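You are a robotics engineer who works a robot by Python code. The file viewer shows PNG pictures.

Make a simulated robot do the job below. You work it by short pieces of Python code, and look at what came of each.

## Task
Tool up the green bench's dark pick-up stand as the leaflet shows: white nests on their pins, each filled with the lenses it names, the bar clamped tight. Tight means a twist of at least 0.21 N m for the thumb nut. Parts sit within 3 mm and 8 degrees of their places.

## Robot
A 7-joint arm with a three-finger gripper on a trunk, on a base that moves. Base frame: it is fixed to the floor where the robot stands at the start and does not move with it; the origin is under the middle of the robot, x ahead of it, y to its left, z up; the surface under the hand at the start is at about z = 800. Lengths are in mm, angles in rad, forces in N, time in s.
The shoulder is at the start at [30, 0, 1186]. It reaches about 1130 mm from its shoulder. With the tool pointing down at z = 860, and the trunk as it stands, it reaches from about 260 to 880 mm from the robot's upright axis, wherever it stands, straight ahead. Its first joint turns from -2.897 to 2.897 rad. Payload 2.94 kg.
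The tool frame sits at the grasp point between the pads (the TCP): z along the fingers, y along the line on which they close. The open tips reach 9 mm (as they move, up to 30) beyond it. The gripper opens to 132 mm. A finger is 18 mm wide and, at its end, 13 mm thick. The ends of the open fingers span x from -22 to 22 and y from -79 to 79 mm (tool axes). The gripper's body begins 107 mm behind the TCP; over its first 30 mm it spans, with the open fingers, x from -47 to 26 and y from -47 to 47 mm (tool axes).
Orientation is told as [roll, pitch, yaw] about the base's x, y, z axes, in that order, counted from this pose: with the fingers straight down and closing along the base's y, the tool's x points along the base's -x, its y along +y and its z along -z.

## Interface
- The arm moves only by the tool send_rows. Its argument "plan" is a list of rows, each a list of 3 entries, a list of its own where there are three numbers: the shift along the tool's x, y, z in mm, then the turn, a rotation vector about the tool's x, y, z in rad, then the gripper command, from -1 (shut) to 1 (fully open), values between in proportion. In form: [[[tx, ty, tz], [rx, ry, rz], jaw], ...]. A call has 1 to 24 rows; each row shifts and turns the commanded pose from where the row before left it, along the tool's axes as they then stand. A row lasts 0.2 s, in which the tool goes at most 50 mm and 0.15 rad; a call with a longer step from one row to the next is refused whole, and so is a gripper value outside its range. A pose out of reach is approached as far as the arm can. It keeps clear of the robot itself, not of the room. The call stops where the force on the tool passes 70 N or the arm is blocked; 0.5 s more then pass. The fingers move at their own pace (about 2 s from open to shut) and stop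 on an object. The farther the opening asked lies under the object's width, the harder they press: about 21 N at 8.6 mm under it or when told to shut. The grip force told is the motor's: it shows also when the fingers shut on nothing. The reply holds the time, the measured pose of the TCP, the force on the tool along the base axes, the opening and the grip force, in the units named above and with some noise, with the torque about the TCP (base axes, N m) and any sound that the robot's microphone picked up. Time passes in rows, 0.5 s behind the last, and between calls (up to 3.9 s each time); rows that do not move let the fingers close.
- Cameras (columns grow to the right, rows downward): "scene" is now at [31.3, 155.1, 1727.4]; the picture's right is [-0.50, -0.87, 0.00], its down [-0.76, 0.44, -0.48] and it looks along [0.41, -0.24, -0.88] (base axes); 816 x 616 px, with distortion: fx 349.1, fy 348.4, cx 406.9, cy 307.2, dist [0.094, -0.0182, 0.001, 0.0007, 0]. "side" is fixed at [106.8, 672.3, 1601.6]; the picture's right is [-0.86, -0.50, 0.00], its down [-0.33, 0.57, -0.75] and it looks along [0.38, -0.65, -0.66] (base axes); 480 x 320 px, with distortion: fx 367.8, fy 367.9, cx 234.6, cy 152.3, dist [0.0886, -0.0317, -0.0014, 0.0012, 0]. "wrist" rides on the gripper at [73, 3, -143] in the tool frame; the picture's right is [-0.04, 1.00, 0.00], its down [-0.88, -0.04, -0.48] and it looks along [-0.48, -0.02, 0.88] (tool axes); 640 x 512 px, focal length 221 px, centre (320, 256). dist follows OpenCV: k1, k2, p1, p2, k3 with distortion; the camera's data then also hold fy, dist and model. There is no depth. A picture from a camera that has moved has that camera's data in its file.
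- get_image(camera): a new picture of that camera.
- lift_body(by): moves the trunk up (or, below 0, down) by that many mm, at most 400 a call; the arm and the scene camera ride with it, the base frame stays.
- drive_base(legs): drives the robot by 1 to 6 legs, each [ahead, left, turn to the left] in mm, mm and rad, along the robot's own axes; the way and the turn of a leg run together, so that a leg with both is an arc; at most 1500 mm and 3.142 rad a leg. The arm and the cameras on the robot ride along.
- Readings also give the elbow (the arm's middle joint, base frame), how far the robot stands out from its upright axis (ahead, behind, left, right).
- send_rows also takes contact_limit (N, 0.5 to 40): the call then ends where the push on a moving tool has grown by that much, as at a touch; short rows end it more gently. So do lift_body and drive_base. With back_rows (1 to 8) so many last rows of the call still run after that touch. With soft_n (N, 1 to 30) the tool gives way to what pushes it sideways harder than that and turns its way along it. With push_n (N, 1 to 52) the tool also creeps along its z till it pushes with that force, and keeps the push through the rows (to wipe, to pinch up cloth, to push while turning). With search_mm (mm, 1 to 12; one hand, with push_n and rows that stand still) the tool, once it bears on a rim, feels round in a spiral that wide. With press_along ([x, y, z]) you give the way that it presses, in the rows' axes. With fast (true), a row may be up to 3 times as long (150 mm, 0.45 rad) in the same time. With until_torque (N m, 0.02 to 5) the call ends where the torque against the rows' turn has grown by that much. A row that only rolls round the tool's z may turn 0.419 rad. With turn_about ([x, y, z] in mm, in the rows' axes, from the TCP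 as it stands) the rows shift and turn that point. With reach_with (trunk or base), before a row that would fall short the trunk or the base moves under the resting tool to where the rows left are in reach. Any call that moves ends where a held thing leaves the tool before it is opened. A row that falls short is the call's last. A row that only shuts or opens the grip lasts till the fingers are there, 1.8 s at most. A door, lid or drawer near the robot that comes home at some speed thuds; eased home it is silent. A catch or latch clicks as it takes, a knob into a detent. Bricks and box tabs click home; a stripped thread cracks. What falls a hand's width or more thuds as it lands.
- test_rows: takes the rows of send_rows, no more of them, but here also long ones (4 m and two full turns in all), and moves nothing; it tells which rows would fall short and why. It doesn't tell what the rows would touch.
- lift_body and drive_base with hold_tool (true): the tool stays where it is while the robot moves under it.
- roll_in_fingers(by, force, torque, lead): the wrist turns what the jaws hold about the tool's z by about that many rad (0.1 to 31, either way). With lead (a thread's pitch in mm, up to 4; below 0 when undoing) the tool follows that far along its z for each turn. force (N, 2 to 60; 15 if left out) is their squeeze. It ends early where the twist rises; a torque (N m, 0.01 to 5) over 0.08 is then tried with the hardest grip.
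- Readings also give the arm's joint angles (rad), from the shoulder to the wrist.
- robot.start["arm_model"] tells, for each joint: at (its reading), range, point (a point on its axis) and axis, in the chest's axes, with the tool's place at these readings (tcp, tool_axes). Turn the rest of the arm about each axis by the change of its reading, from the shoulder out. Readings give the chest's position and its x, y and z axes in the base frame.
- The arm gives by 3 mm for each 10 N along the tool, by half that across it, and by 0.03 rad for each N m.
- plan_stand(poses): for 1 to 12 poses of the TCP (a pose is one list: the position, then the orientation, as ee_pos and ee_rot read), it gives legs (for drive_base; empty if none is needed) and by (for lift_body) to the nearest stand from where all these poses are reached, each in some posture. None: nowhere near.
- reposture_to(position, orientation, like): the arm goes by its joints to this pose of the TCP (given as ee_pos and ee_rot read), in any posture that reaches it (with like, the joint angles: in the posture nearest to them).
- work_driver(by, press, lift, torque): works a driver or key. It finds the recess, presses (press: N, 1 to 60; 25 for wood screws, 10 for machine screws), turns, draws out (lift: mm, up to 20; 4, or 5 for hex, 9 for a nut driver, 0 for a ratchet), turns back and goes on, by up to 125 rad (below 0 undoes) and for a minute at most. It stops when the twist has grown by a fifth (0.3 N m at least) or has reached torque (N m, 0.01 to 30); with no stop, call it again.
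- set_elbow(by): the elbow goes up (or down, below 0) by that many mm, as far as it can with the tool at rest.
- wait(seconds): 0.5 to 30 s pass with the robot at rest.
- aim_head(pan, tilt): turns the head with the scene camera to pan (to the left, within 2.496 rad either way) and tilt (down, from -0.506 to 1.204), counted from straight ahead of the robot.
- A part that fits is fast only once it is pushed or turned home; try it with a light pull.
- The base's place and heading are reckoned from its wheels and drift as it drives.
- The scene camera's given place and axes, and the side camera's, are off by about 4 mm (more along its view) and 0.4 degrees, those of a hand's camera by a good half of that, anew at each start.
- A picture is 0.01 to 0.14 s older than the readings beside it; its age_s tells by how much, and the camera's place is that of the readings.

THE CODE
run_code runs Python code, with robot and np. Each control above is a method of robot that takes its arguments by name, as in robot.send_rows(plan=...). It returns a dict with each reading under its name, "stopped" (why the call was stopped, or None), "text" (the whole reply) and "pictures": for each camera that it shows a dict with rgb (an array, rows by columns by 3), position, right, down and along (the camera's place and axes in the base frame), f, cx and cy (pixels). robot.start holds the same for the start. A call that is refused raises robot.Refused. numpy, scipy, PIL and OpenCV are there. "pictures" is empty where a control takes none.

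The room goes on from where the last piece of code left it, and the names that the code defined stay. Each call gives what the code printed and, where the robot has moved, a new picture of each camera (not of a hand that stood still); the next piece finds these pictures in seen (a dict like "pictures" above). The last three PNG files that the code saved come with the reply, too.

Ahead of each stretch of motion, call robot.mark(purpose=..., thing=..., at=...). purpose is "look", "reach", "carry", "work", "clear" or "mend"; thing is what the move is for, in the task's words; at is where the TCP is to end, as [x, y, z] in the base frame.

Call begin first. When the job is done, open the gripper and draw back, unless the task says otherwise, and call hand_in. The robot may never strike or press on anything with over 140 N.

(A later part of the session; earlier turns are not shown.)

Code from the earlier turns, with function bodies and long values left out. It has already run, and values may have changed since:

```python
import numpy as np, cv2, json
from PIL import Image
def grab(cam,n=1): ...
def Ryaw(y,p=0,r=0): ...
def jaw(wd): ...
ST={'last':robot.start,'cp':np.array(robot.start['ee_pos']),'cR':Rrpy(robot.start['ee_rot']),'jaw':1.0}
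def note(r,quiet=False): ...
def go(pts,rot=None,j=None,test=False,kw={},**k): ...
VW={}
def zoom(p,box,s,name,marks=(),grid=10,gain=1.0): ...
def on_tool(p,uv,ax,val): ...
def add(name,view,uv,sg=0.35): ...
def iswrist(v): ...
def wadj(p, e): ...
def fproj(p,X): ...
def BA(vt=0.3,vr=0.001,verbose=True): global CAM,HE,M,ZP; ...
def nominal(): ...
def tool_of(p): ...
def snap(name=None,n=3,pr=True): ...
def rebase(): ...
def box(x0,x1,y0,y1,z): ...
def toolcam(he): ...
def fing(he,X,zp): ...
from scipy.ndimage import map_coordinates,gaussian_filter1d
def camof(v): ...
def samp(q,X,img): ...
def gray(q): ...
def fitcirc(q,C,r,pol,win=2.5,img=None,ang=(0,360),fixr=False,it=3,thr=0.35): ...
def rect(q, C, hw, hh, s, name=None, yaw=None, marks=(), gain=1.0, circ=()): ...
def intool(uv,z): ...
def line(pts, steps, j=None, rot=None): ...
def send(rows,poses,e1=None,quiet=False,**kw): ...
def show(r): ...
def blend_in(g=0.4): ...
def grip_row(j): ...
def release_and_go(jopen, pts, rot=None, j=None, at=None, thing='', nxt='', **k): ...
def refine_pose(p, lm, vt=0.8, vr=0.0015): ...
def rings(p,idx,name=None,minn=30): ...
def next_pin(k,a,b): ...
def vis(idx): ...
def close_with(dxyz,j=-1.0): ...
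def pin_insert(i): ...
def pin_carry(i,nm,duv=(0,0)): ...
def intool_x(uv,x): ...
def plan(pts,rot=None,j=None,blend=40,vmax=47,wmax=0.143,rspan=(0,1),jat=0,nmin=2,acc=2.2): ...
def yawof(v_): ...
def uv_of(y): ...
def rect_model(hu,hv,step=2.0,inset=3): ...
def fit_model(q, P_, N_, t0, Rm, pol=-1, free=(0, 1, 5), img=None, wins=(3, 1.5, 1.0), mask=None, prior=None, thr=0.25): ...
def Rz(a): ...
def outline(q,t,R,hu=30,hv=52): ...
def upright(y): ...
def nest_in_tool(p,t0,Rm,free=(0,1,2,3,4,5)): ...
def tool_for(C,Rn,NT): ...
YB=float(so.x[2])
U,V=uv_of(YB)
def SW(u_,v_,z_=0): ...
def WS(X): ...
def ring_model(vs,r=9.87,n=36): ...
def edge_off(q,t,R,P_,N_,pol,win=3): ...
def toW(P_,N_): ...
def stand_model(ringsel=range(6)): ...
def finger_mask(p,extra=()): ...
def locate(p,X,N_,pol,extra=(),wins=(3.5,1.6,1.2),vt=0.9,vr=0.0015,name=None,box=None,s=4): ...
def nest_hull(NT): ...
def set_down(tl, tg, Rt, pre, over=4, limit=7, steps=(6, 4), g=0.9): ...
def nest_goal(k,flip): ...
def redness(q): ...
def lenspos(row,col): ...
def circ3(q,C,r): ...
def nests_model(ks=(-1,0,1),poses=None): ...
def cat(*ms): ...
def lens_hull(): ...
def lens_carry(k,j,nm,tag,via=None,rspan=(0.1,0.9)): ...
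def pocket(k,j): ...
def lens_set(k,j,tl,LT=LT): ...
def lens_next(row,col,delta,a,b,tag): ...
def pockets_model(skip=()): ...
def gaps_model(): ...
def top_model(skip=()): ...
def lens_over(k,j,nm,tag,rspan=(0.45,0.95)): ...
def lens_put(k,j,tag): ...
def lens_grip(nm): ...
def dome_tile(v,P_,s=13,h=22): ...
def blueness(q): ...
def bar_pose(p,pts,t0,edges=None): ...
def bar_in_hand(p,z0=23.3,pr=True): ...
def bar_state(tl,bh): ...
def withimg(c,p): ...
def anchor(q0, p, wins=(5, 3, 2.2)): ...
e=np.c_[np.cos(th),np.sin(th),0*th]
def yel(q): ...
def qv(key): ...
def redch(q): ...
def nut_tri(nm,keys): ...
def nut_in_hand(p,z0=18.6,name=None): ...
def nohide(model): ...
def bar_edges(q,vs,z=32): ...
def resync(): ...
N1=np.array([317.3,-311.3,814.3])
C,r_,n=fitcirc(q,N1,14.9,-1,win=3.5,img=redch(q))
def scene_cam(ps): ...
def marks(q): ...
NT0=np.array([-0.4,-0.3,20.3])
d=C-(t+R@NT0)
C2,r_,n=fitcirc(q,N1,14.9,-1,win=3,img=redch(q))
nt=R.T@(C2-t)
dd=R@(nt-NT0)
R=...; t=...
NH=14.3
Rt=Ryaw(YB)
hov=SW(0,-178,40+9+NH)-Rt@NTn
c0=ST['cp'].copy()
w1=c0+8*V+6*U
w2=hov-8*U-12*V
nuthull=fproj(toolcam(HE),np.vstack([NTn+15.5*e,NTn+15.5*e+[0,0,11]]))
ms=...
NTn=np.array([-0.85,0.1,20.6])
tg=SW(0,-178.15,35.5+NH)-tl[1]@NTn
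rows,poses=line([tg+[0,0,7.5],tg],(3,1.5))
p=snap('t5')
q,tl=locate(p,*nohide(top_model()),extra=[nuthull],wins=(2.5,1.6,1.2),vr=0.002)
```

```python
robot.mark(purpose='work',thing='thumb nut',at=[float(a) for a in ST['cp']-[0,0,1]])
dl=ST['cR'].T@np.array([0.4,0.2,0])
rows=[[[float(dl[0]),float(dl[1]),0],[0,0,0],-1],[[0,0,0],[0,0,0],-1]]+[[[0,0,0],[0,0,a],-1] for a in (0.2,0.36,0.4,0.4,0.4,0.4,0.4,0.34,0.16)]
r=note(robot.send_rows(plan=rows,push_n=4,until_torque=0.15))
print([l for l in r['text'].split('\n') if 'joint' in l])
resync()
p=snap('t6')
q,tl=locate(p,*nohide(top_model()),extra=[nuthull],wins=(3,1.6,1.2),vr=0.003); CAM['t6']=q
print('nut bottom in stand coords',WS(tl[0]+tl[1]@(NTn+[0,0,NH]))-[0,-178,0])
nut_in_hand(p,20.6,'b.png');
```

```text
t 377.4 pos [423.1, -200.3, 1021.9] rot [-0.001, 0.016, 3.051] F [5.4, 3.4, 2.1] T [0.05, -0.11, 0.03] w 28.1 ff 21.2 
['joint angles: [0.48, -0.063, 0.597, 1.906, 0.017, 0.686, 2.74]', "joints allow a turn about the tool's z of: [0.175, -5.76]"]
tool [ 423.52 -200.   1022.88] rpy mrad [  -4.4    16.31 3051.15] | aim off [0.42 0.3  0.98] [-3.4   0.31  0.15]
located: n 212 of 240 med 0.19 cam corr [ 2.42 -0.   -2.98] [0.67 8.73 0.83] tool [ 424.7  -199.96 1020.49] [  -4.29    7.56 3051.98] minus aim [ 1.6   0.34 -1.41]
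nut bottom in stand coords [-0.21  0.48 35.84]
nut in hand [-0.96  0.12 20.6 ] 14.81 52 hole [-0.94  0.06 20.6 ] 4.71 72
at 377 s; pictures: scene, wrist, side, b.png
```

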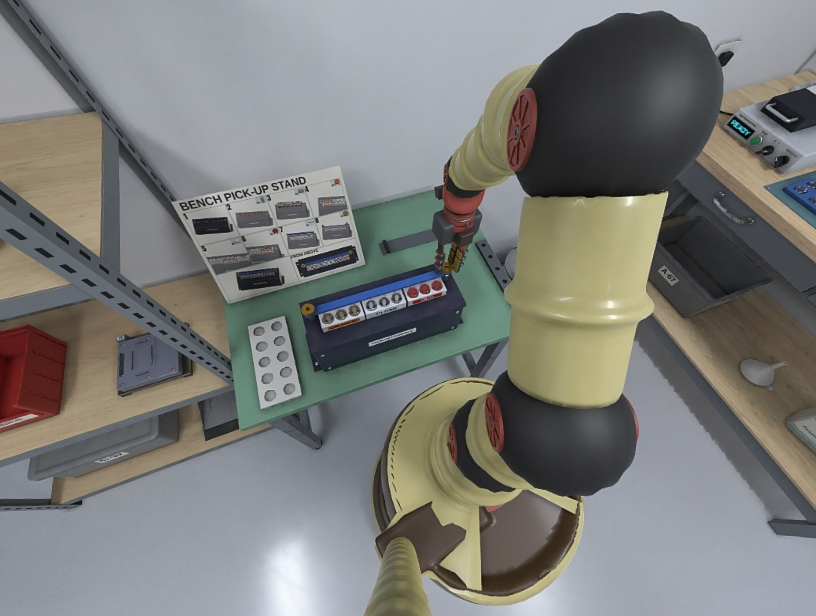

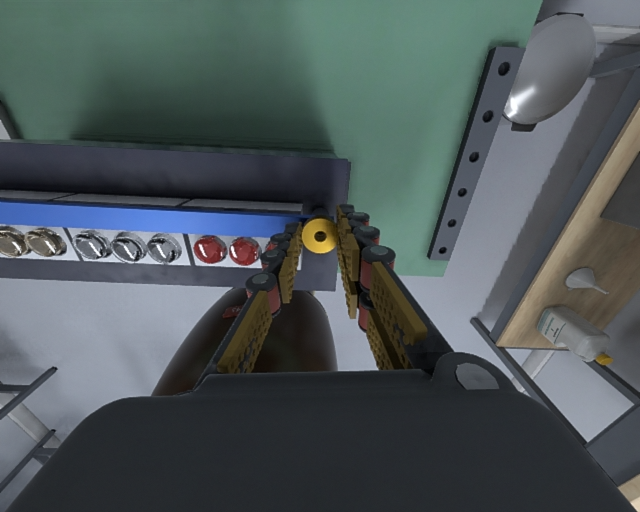

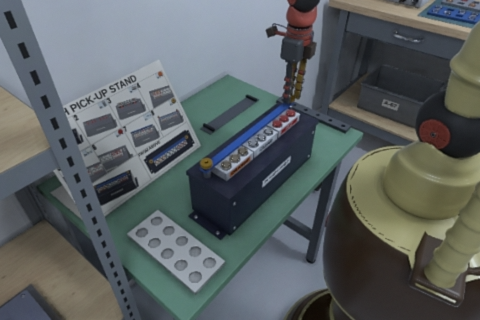

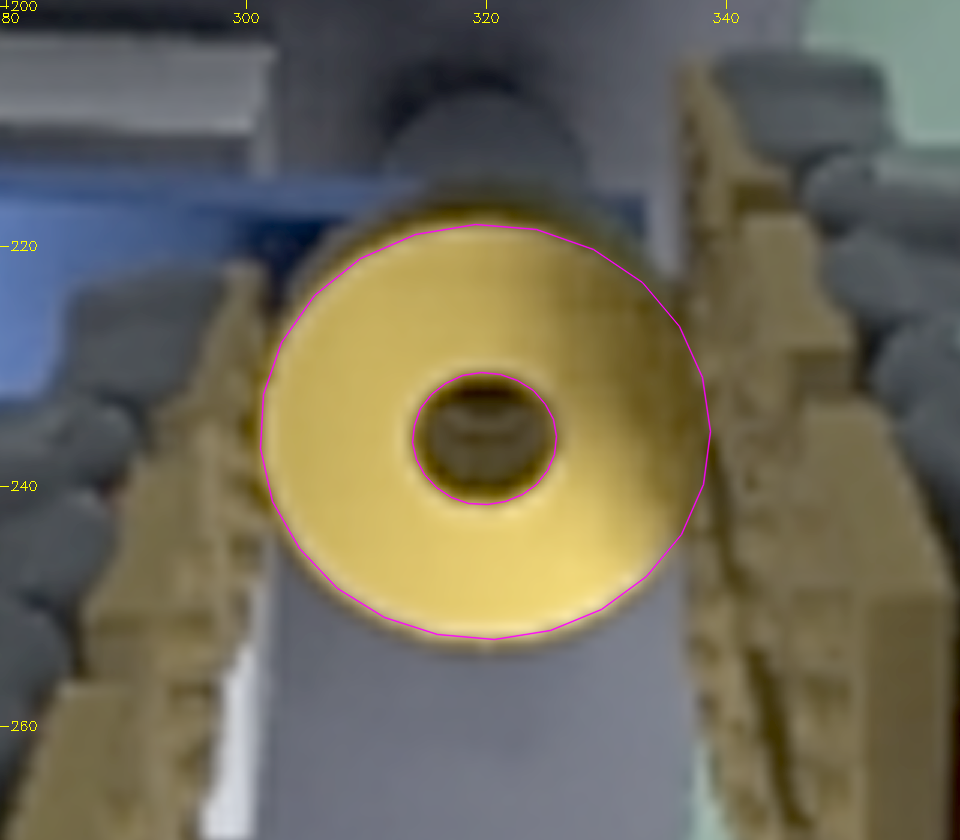

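```python
robot.mark(purpose='work',thing='thumb nut',at=[float(a) for a in ST['cp']-[0,0,5]])
r=note(robot.roll_in_fingers(by=31,force=15,torque=0.35,lead=1.25),True)
print(r['text'])
resync(); ST['jaw']=jaw(r['width'])
p=snap('t7')
q,tl=locate(p,*nohide(top_model()),extra=[nuthull],wins=(3.5,1.6,1.2),vr=0.004); CAM['t7']=q
print('tool in stand coords',WS(tl[0])-[0,-178,0])
nut_in_hand(p,20.6,'b.png');
pd=grab('side',6); Image.fromarray(zoom(pd,(260,70,320,130),14,None,grid=10)).save('c.png')
```

```text
time: 442.4
ee_pos: [423.9, -198.7, 1017.3]
ee_rot: [0.01, 0.011, -3.06]
force: [-0.2, -0.1, -0.4]
mean force: [0.02, -0.1, -0.19]
wrist_torque: [0.01, 0.01, 0.04]
width: 42.5
finger_force: 0.0
joint angles: [0.469, -0.056, 0.597, 1.909, -0.005, 0.674, 2.594]
elbow: [153.6, -62.1, 1581.9]
trunk travel left (down, up): [-250.0, 290.0]
robot x, y, heading: [1.3, -0.9, 0.001]
stands out: [516.0, 270.0, 271.0, 270.0]
chest position: [4.2, 0.9, 1185.8]
chest axes: [[1.0, 0.0, -0.0031], [0.0, 1.0, 0.0004], [0.0031, -0.0004, 1.0]]
head pan, tilt: [-0.522, 1.07]
fingers rolled: 18.675
strokes: 7
tool [ 423.14 -198.55 1017.41] rpy mrad [   10.57     9.69 -3060.46] | aim off [-0.76  0.15  0.11] [ 0.57 -1.31 -0.46]
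located: n 210 of 240 med 0.18 cam corr [ 2.1  -0.87 -1.28] [0.89 6.29 1.83] tool [ 424.36 -199.42 1016.55] [    9.16     3.49 -3058.64] minus aim [ 0.46 -0.72 -0.75]
tool in stand coords [-0.05  0.95 66.8 ]
nut in hand [-0.82  0.44 20.6 ] 14.93 72 hole [-0.58  0.43 20.6 ] 4.78 72
at 442 s; pictures: scene, wrist, side, b.png, c.png
```

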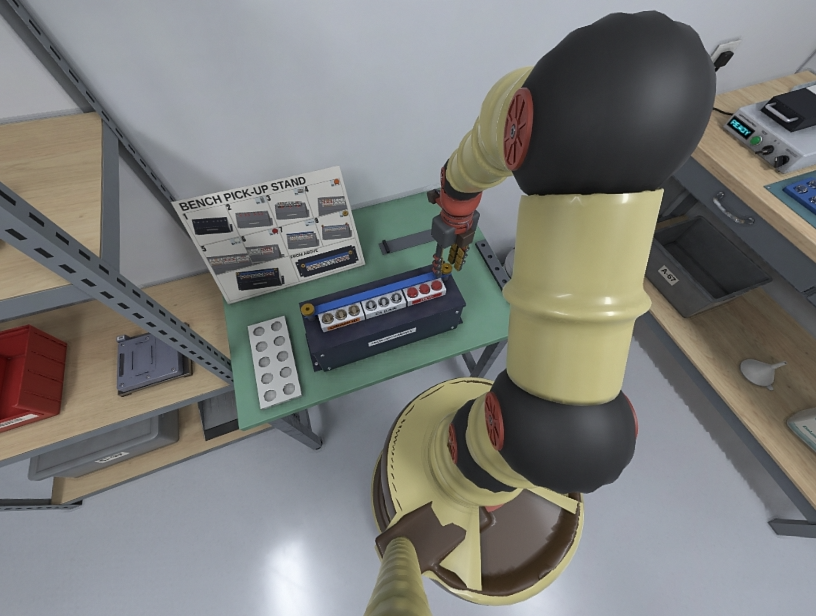

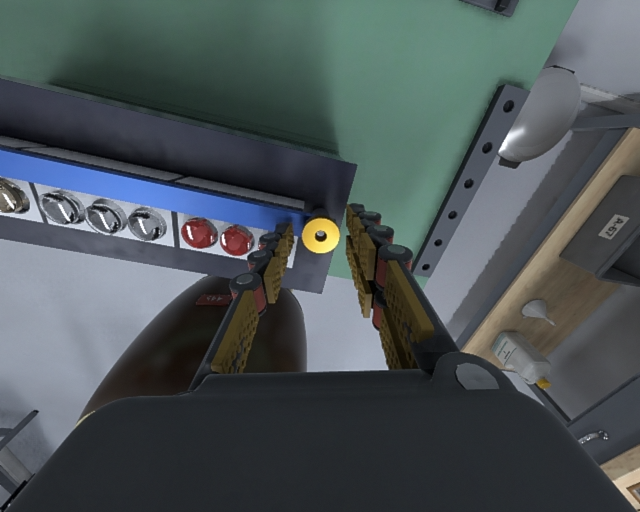

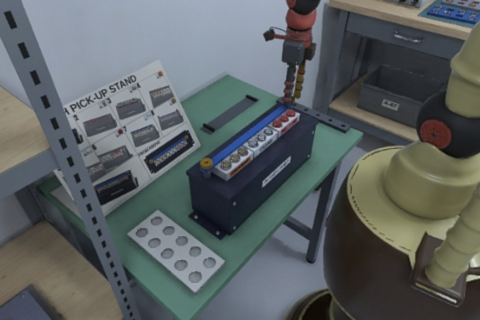

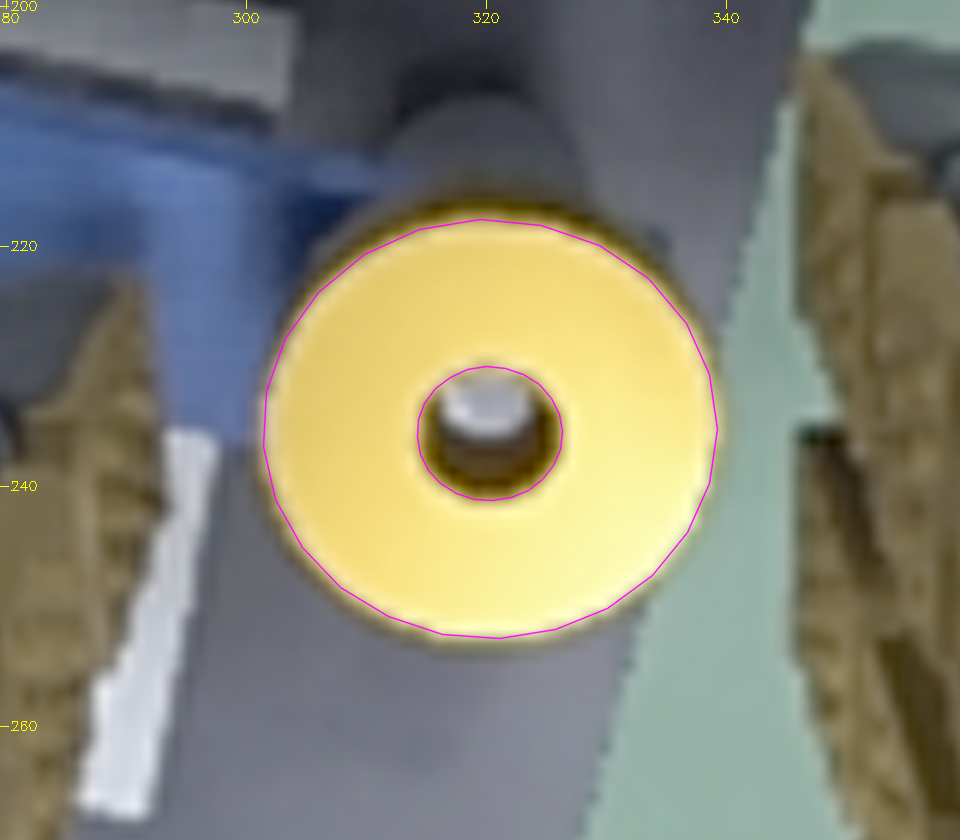

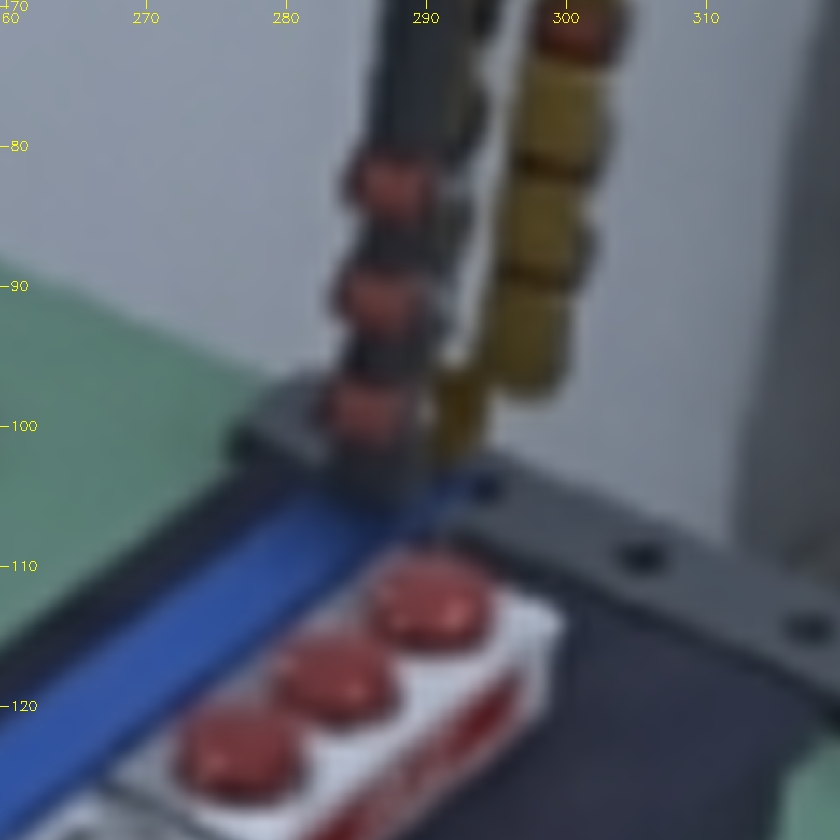

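```python
robot.mark(purpose='work',thing='thumb nut',at=[float(a) for a in ST['cp']-[0,0,1]])
r=note(robot.roll_in_fingers(by=12,force=15,torque=0.35,lead=1.25),True)
print(r['text'])
resync(); ST['jaw']=jaw(r['width'])
p=snap('t8')
q,tl=locate(p,*nohide(top_model()),extra=[nuthull],wins=(3.5,1.6,1.2),vr=0.004); CAM['t8']=q
print('tool in stand coords',WS(tl[0])-[0,-178,0])
nut_in_hand(p,20,'b.png');
pd=grab('side',6); Image.fromarray(zoom(pd,(260,70,320,130),14,None,grid=10)).save('c.png')
```

```text
time: 474.1
ee_pos: [424.5, -199.7, 1016.6]
ee_rot: [0.0, -0.015, -0.55]
force: [0.5, 0.5, -0.6]
mean force: [0.68, -0.08, -0.27]
wrist_torque: [0.03, 0.02, -0.02]
width: 43.2
finger_force: 0.1
joint angles: [0.473, -0.052, 0.595, 1.909, 0.0, 0.672, 0.077]
elbow: [153.6, -62.1, 1581.9]
trunk travel left (down, up): [-250.0, 290.0]
robot x, y, heading: [1.3, -0.9, 0.001]
stands out: [486.0, 270.0, 271.0, 270.0]
chest position: [4.2, 0.9, 1185.8]
chest axes: [[1.0, 0.0, -0.0031], [0.0, 1.0, 0.0004], [0.0031, -0.0004, 1.0]]
head pan, tilt: [-0.522, 1.07]
fingers rolled: 3.176
strokes: 4
stopped: the twist at the wrist rose to the torque asked for
tool [ 424.32 -201.18 1016.93] rpy mrad [  -2.24  -14.63 -549.05] | aim off [-0.18 -1.48  0.33] [-2.24  0.37  0.95]
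located: n 241 of 263 med 0.15 cam corr [0.19 1.72 0.11] [-0.29 -0.95 -0.11] tool [ 424.64 -199.51 1017.1 ] [  -1.99  -15.59 -549.16] minus aim [0.14 0.19 0.5 ]
tool in stand coords [ 0.24  0.91 67.36]
nut in hand [ 0.21 -0.42 20.  ] 14.68 47 hole [ 0.76 -0.57 20.  ] 4.38 58
at 474 s; pictures: scene, wrist, side, b.png, c.png
```

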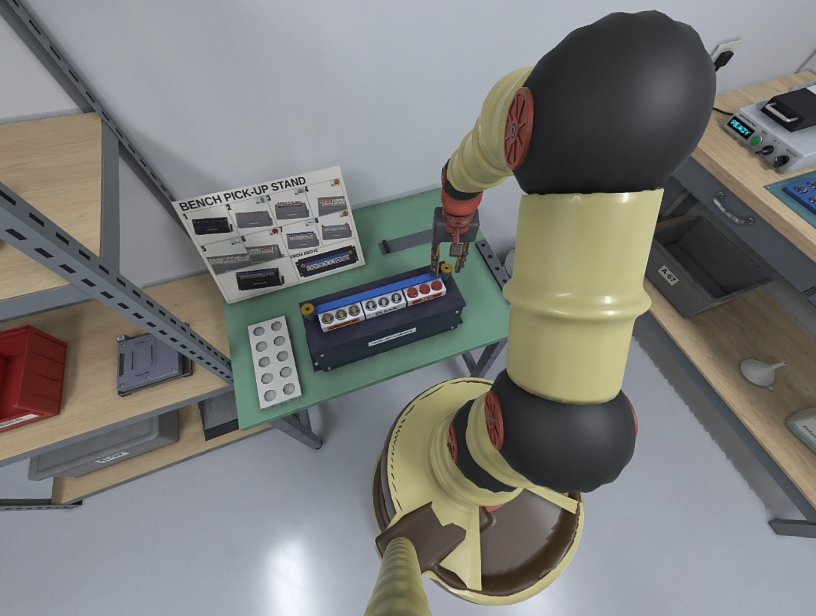

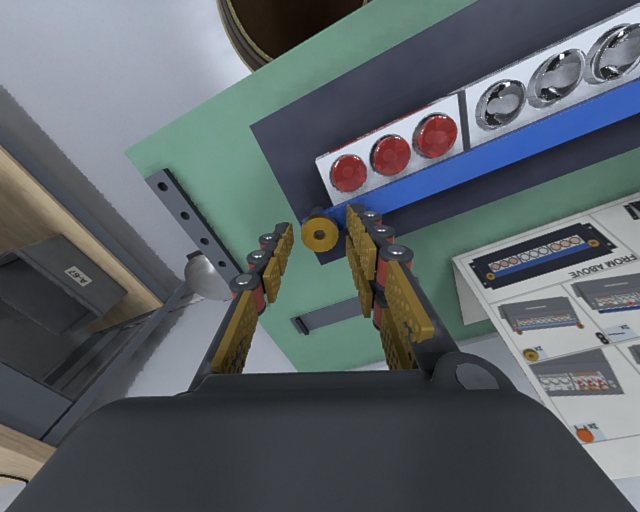

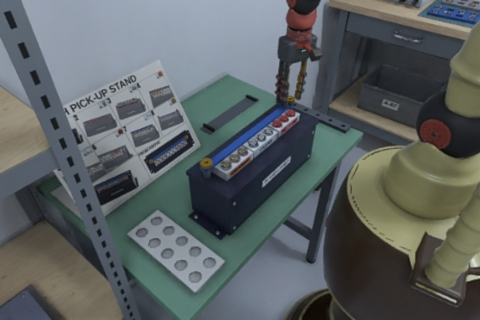

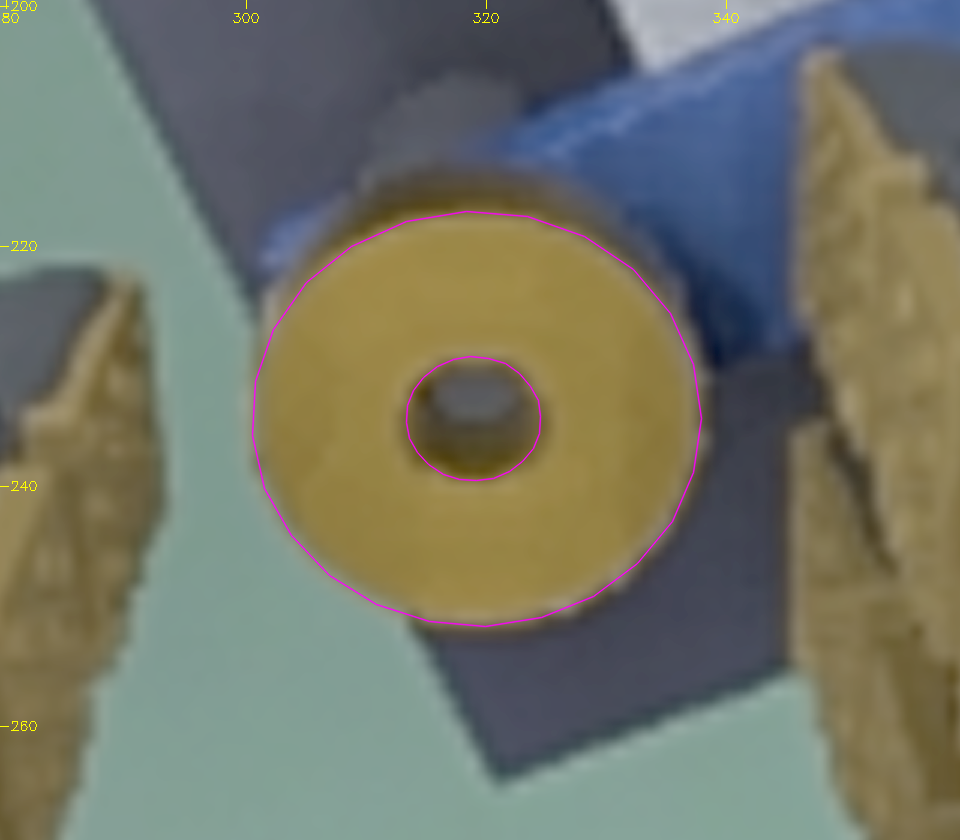

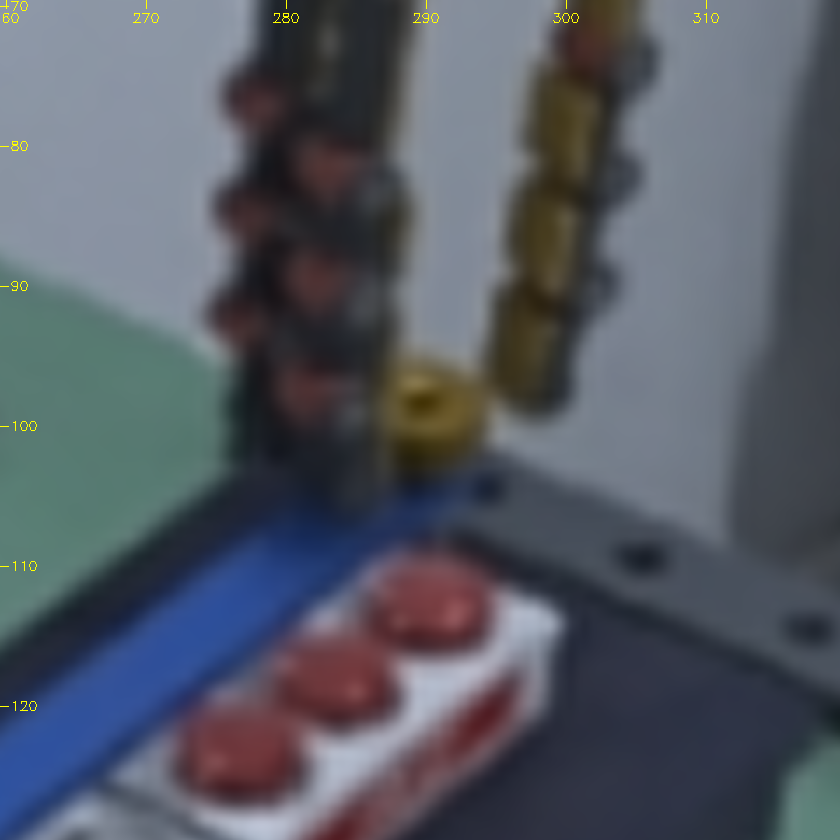

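```python
def nut_top(key,v):
    q=CAM[key]; C,r_,n=fitcirc(q,SW(0,v,46),14.8,-1,win=2.5,img=redch(q),fixr=False)
    Ch,rh,nh=fitcirc(q,C,4.5,1,win=1.5,img=redch(q))
    out=[]
    for c_ in (C,Ch):
        o=q['position']; d_=c_-o; A=SW(0,v,0); s_=((A-o)[:2]@d_[:2])/(d_[:2]@d_[:2]); out.append(WS(o+s_*d_).round(2))
    print(key,'r %.2f n %d'%(r_,n),out)
for k,v in (('n6',178),('n7',178),('n8',178),('t6',-178),('t7',-178),('t8',-178)): nut_top(k,v)
print(bar_edges(CAM['t8'],np.arange(-120,20,20.)))
pd=grab('side',8); qd=withimg(CAM['D0'],pd); vs=np.arange(-150,150,30.)
img=blueness(qd); ss=np.arange(-16,24.01,0.1); X=SW(0,0,32)+vs[:,None,None]*V+ss[None,:,None]*U
I=samp(qd,X,img); g=gaussian_filter1d(I,6,axis=1,order=1,mode='nearest'); print('front',ss[g.argmax(1)].round(1)); print('back',ss[g.argmin(1)].round(1))
Image.fromarray(zoom(VW['t8'],(240,0,640,290),3,None,grid=40)).save('a.png')
```

```text
n6 r 15.30 n 70 [array([  0.33, 177.71,  52.38]), array([  0.31, 177.73,  52.41])]
n7 r 14.94 n 72 [array([  0.28, 177.83,  47.82]), array([  0.24, 177.85,  47.68])]
n8 r 14.78 n 56 [array([ -0.46, 177.87,  47.56]), array([ -0.55, 177.85,  46.43])]
t6 r 15.16 n 52 [array([  -0.01, -177.59,   51.1 ]), array([  -0.01, -177.55,   51.04])]
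t7 r 14.93 n 72 [array([  -0.06, -177.74,   47.54]), array([  -0.07, -177.72,   46.91])]
t8 r 14.88 n 50 [array([   0.19, -177.58,   47.35]), array([   0.13, -177.72,   46.08])]
[[-11.8  -11.4  -12.   -11.   -11.65 -11.5  -10.35]
 [  9.9    9.9    9.95  10.    10.05  10.05  10.15]]
front [-14.8 -13.9 -14.  -13.6 -13.  -12.3 -12.6 -13.7 -13.9 -13. ]
back [-5.4 10.8 10.3 10.4 10.3 10.5 10.4 10.4 10.6 10.8]
at 474 s; pictures: a.png
```

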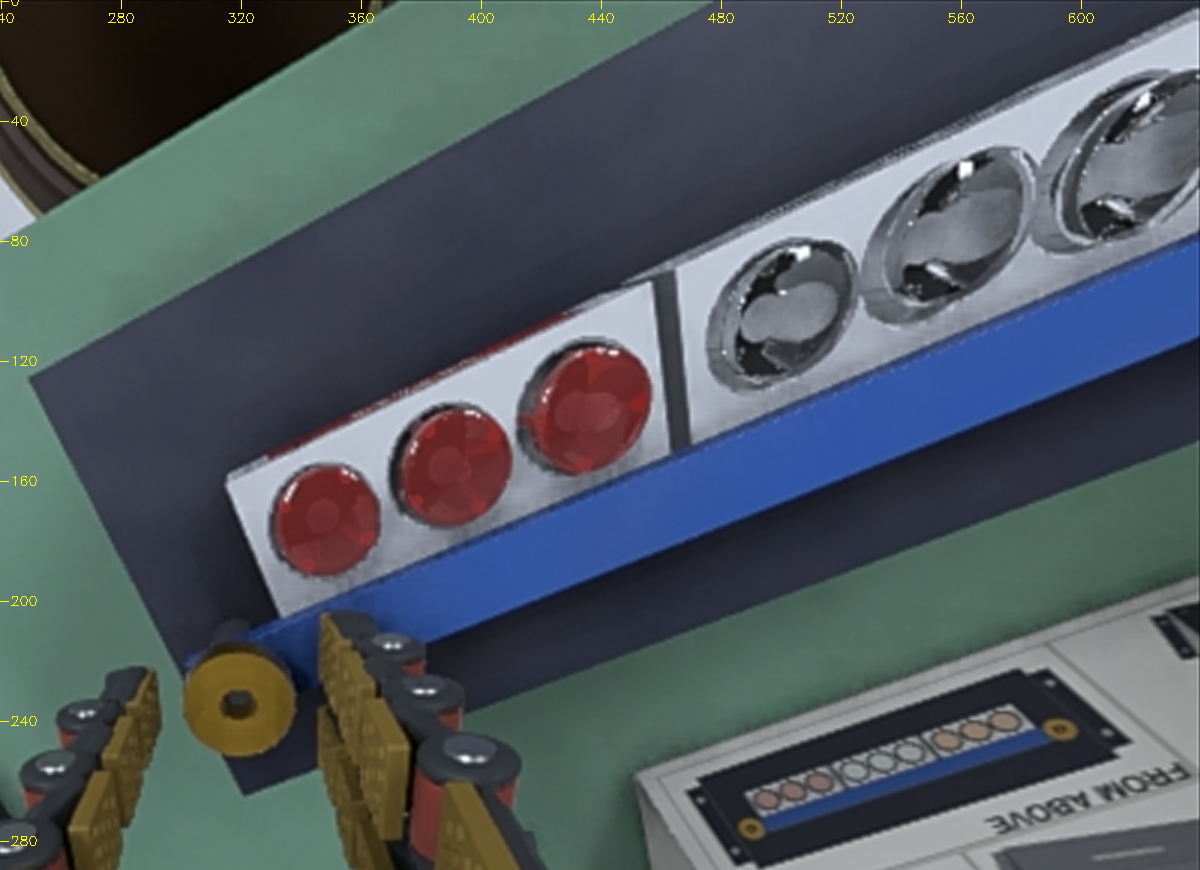

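```python
c0=ST['cp'].copy(); yw=ST['yaw']
gp=SW(0,178,68.0); w1=c0+[0,0,46]; w2=gp.copy(); w2[2]=w1[2]
robot.mark(purpose='reach',thing='thumb nut',at=[float(a) for a in gp])
rows,poses,e1=plan([w1,w2,gp],upright(yw),jaw(44),blend=28,acc=3.6,vmax=44)
for a in poses: print(WS(a[0]).round(0),end=' ')
```

```text
[   0. -177.   75.] [   0. -176.   94.] [   0. -154.  113.] [   0. -111.  113.] [  0. -67. 113.] [  0. -22. 113.] [  0.  22. 113.] [  0.  67. 113.] [  0. 111. 113.] [  0. 154. 113.] [  0. 177.  95.] [  0. 178.  76.] [  0. 178.  68.]
at 474 s; pictures: none, as the robot has not moved
```

```python
r=send(rows,poses,e1)
p=snap('u1')
q,tl=locate(p,*nohide(top_model()),extra=[nuthull],wins=(3.5,1.6,1.2),vr=0.003); CAM['u1']=q
print('tool in stand coords',WS(tl[0])-[0,178,0]); nut_top('u1',178)
zn=(tl[1].T@(SW(0,178,46.8)-tl[0]))[2]; Cn,Ch=nut_in_hand(p,zn,'b.png')
print([l for l in r['text'].split('\n') if 'joint' in l])
```

```text
t 477.9 pos [487.8, 150.7, 1018.1] rot [0.0, -0.008, -0.55] F [0.1, 0.1, 0.3] T [0.01, -0.02, 0.03] w 43.2 ff 0.1 
tool [ 488.13  151.66 1018.25] rpy mrad [   1.42   -7.04 -549.95] | aim off [1.21 1.59 0.5 ] [ 0.38 -4.39 -0.95]
located: n 355 of 374 med 0.17 cam corr [ 0.87 -1.1  -0.29] [1.99 3.17 1.18] tool [ 488.61  150.91 1017.7 ] [   1.46   -3.29 -548.77] minus aim [ 1.68  0.83 -0.04]
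tool in stand coords [ 1.51  1.12 67.96]
u1 r 14.86 n 63 [array([ -0.09, 177.82,  47.93]), array([ -0.04, 177.91,  47.73])]
nut in hand [ 0.61 -1.88 21.15] 14.77 60 hole [ 0.69 -1.74 21.15] 4.69 55
['joint angles: [-0.318, 0.035, 0.572, 1.806, -0.005, 0.719, 0.873]', "joints allow a turn about the tool's z of: [2.094, -3.84]"]
at 478 s; pictures: scene, wrist, side, b.png
```

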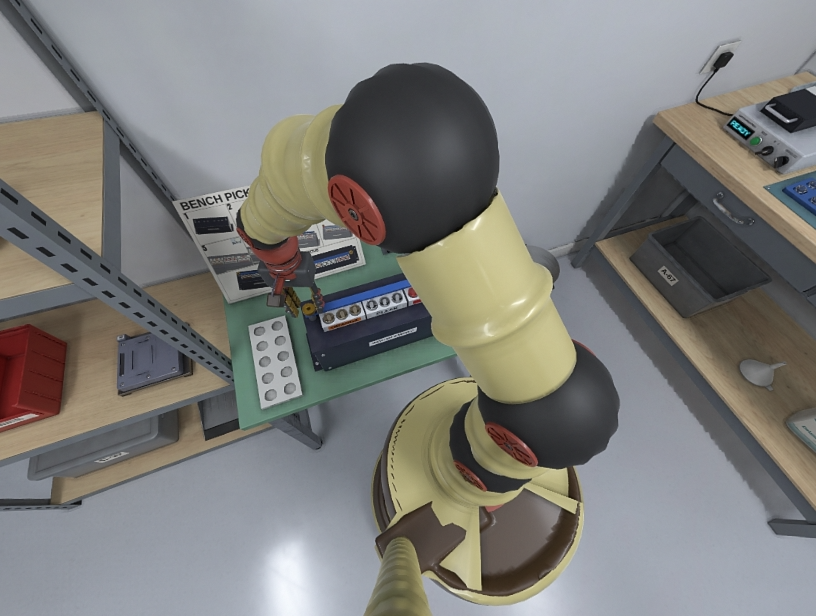

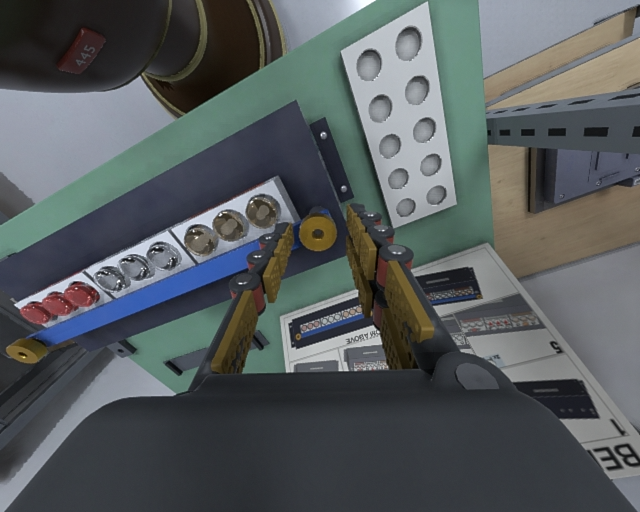

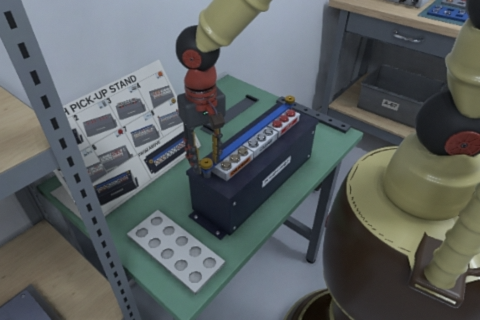

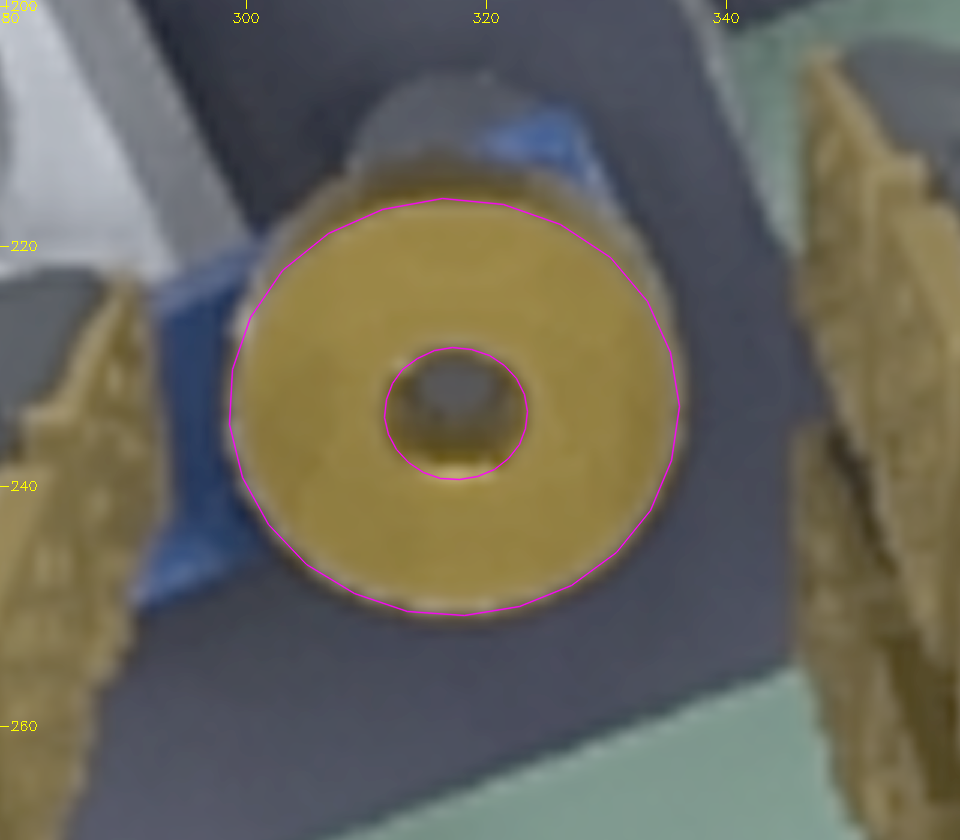

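```python
robot.mark(purpose='work',thing='thumb nut',at=[float(a) for a in SW(0,178,67)])
d=tl[1]@np.array([1.4,-1.7,1.0])
r0=close_with(d,-1)
print(r0['wrist_torque'],r0['force'],r0['ee_rot'])
rows=[[[0,0,0],[0,0,0],-1]]+[[[0,0,0],[0,0,0.012],-1]]*23
r=note(robot.send_rows(plan=rows,until_torque=0.30),True)
print(r['text'])
resync()
p=snap('u2'); nut_in_hand(p,20,'b.png');
```

```text
t 479.1 pos [485.9, 149.3, 1016.6] rot [-0.001, -0.007, -0.552] F [-0.2, 2.5, 1.4] T [0.05, -0.03, -0.05] w 28.5 ff 21.0 
[0.05, -0.03, -0.05] [-0.2, 2.5, 1.4] [-0.001, -0.007, -0.552]
time: 481.9
ee_pos: [485.6, 149.3, 1016.6]
ee_rot: [0.009, 0.002, -0.626]
force: [0.8, 5.5, 0.2]
wrist_torque: [0.05, -0.08, 0.0]
width: 28.2
finger_force: 20.7
joint angles: [-0.312, 0.03, 0.574, 1.812, 0.01, 0.714, 0.93]
elbow: [189.5, 51.9, 1570.8]
joints allow a turn about the tool's z of: [1.92, -3.84]
trunk travel left (down, up): [-250.0, 290.0]
robot x, y, heading: [1.3, -0.9, 0.001]
stands out: [547.0, 270.0, 277.0, 270.0]
chest position: [4.0, 3.2, 1184.8]
chest axes: [[1.0, -0.0001, -0.0038], [0.0001, 1.0, -0.0027], [0.0038, 0.0027, 1.0]]
head pan, tilt: [-0.522, 1.07]
stopped in row 9: the torque grew by the amount asked; the commanded pose is now the measured one
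tool [ 486.54  150.64 1017.09] rpy mrad [   7.11    0.26 -625.98] | aim off [0.94 1.34 0.49] [-1.89 -1.74  0.02]
nut in hand [-0.83 -0.51 20.  ] 14.7 51 hole [-0.38 -0.17 20.  ] 4.27 55
at 482 s; pictures: scene, wrist, side, b.png
```

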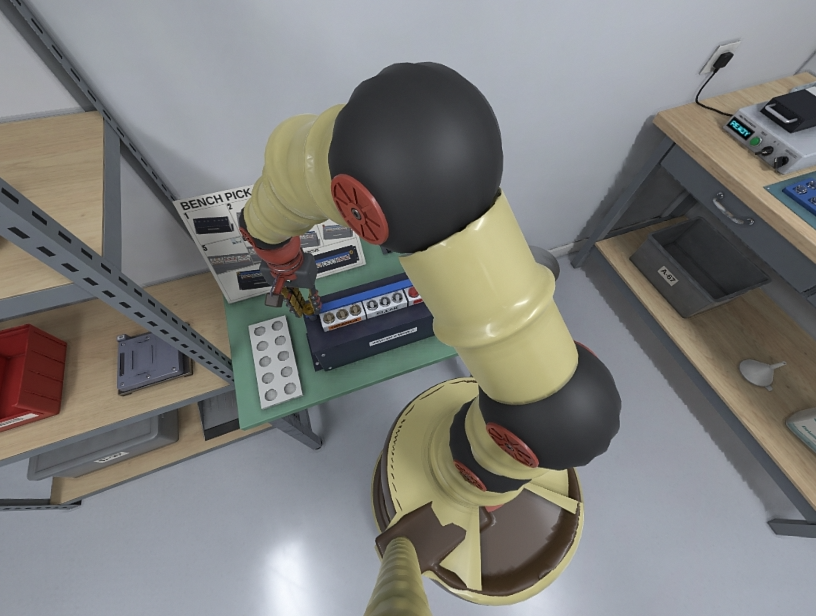

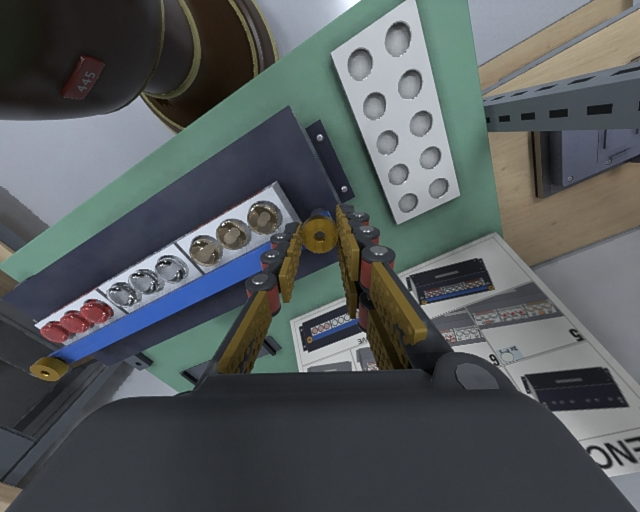

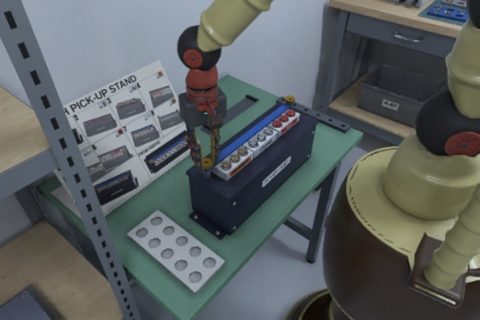

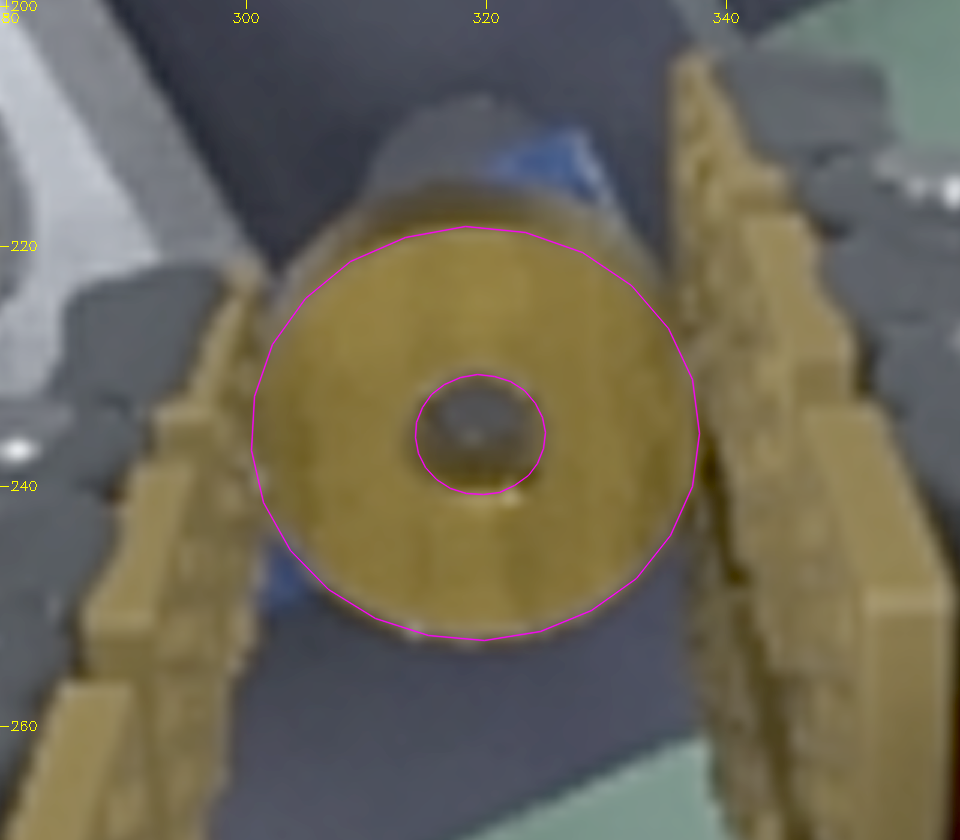

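```python
ST['jaw']=-1.0
end=SW(-25,150,215)
robot.mark(purpose='clear',thing='thumb nut',at=[float(a) for a in end])
send([grip_row(jaw(46))],[(ST['cp'],ST['cR'])])
r=go([ST['cp']+[0,0,60],end],upright(ST['yaw']),jaw(70),blend=30,jat=0.3,acc=2.5,vmax=42)
p=snap('z1',n=5)
q,tl=locate(p,*nohide(top_model()),wins=(4,2,1.5),vr=0.003); CAM['z1']=q
Image.fromarray(cv2.resize(p['rgb'],None,fx=2,fy=2,interpolation=cv2.INTER_CUBIC)).save('a.png')
ps=grab('scene',6); pd=grab('side',6)
Image.fromarray(zoom(ps,(160,150,540,440),3,None,grid=40)).save('b.png')
Image.fromarray(zoom(pd,(170,70,360,250),6,None,grid=20)).save('c.png')
```

```text
t 483.3 pos [485.2, 150.6, 1016.4] rot [0.007, 0.002, -0.626] F [0.2, 0.2, -0.3] T [0.04, 0.04, 0.02] w 46.1 ff 0.1 
   > mean force: [-0.65, 0.18, -0.36]
t 484.9 pos [456.5, 129.6, 1164.9] rot [0.001, -0.003, -0.627] F [-0.1, -0.3, 0.2] T [0.03, -0.02, 0.0] w 70.4 ff 0.1 
tool [ 457.04  130.37 1165.34] rpy mrad [   2.18   -1.67 -628.25] | aim off [-0.34  3.46  0.59] [ 0.95  0.89 -3.25]
located: n 355 of 377 med 0.17 cam corr [ 2.47 -1.67 -0.43] [0.6  7.54 2.82] tool [ 458.58  128.94 1164.48] [  -1.75    4.78 -625.44] minus aim [ 1.2   2.02 -0.27]
at 485 s; pictures: scene, wrist, side, a.png, b.png, c.png
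```

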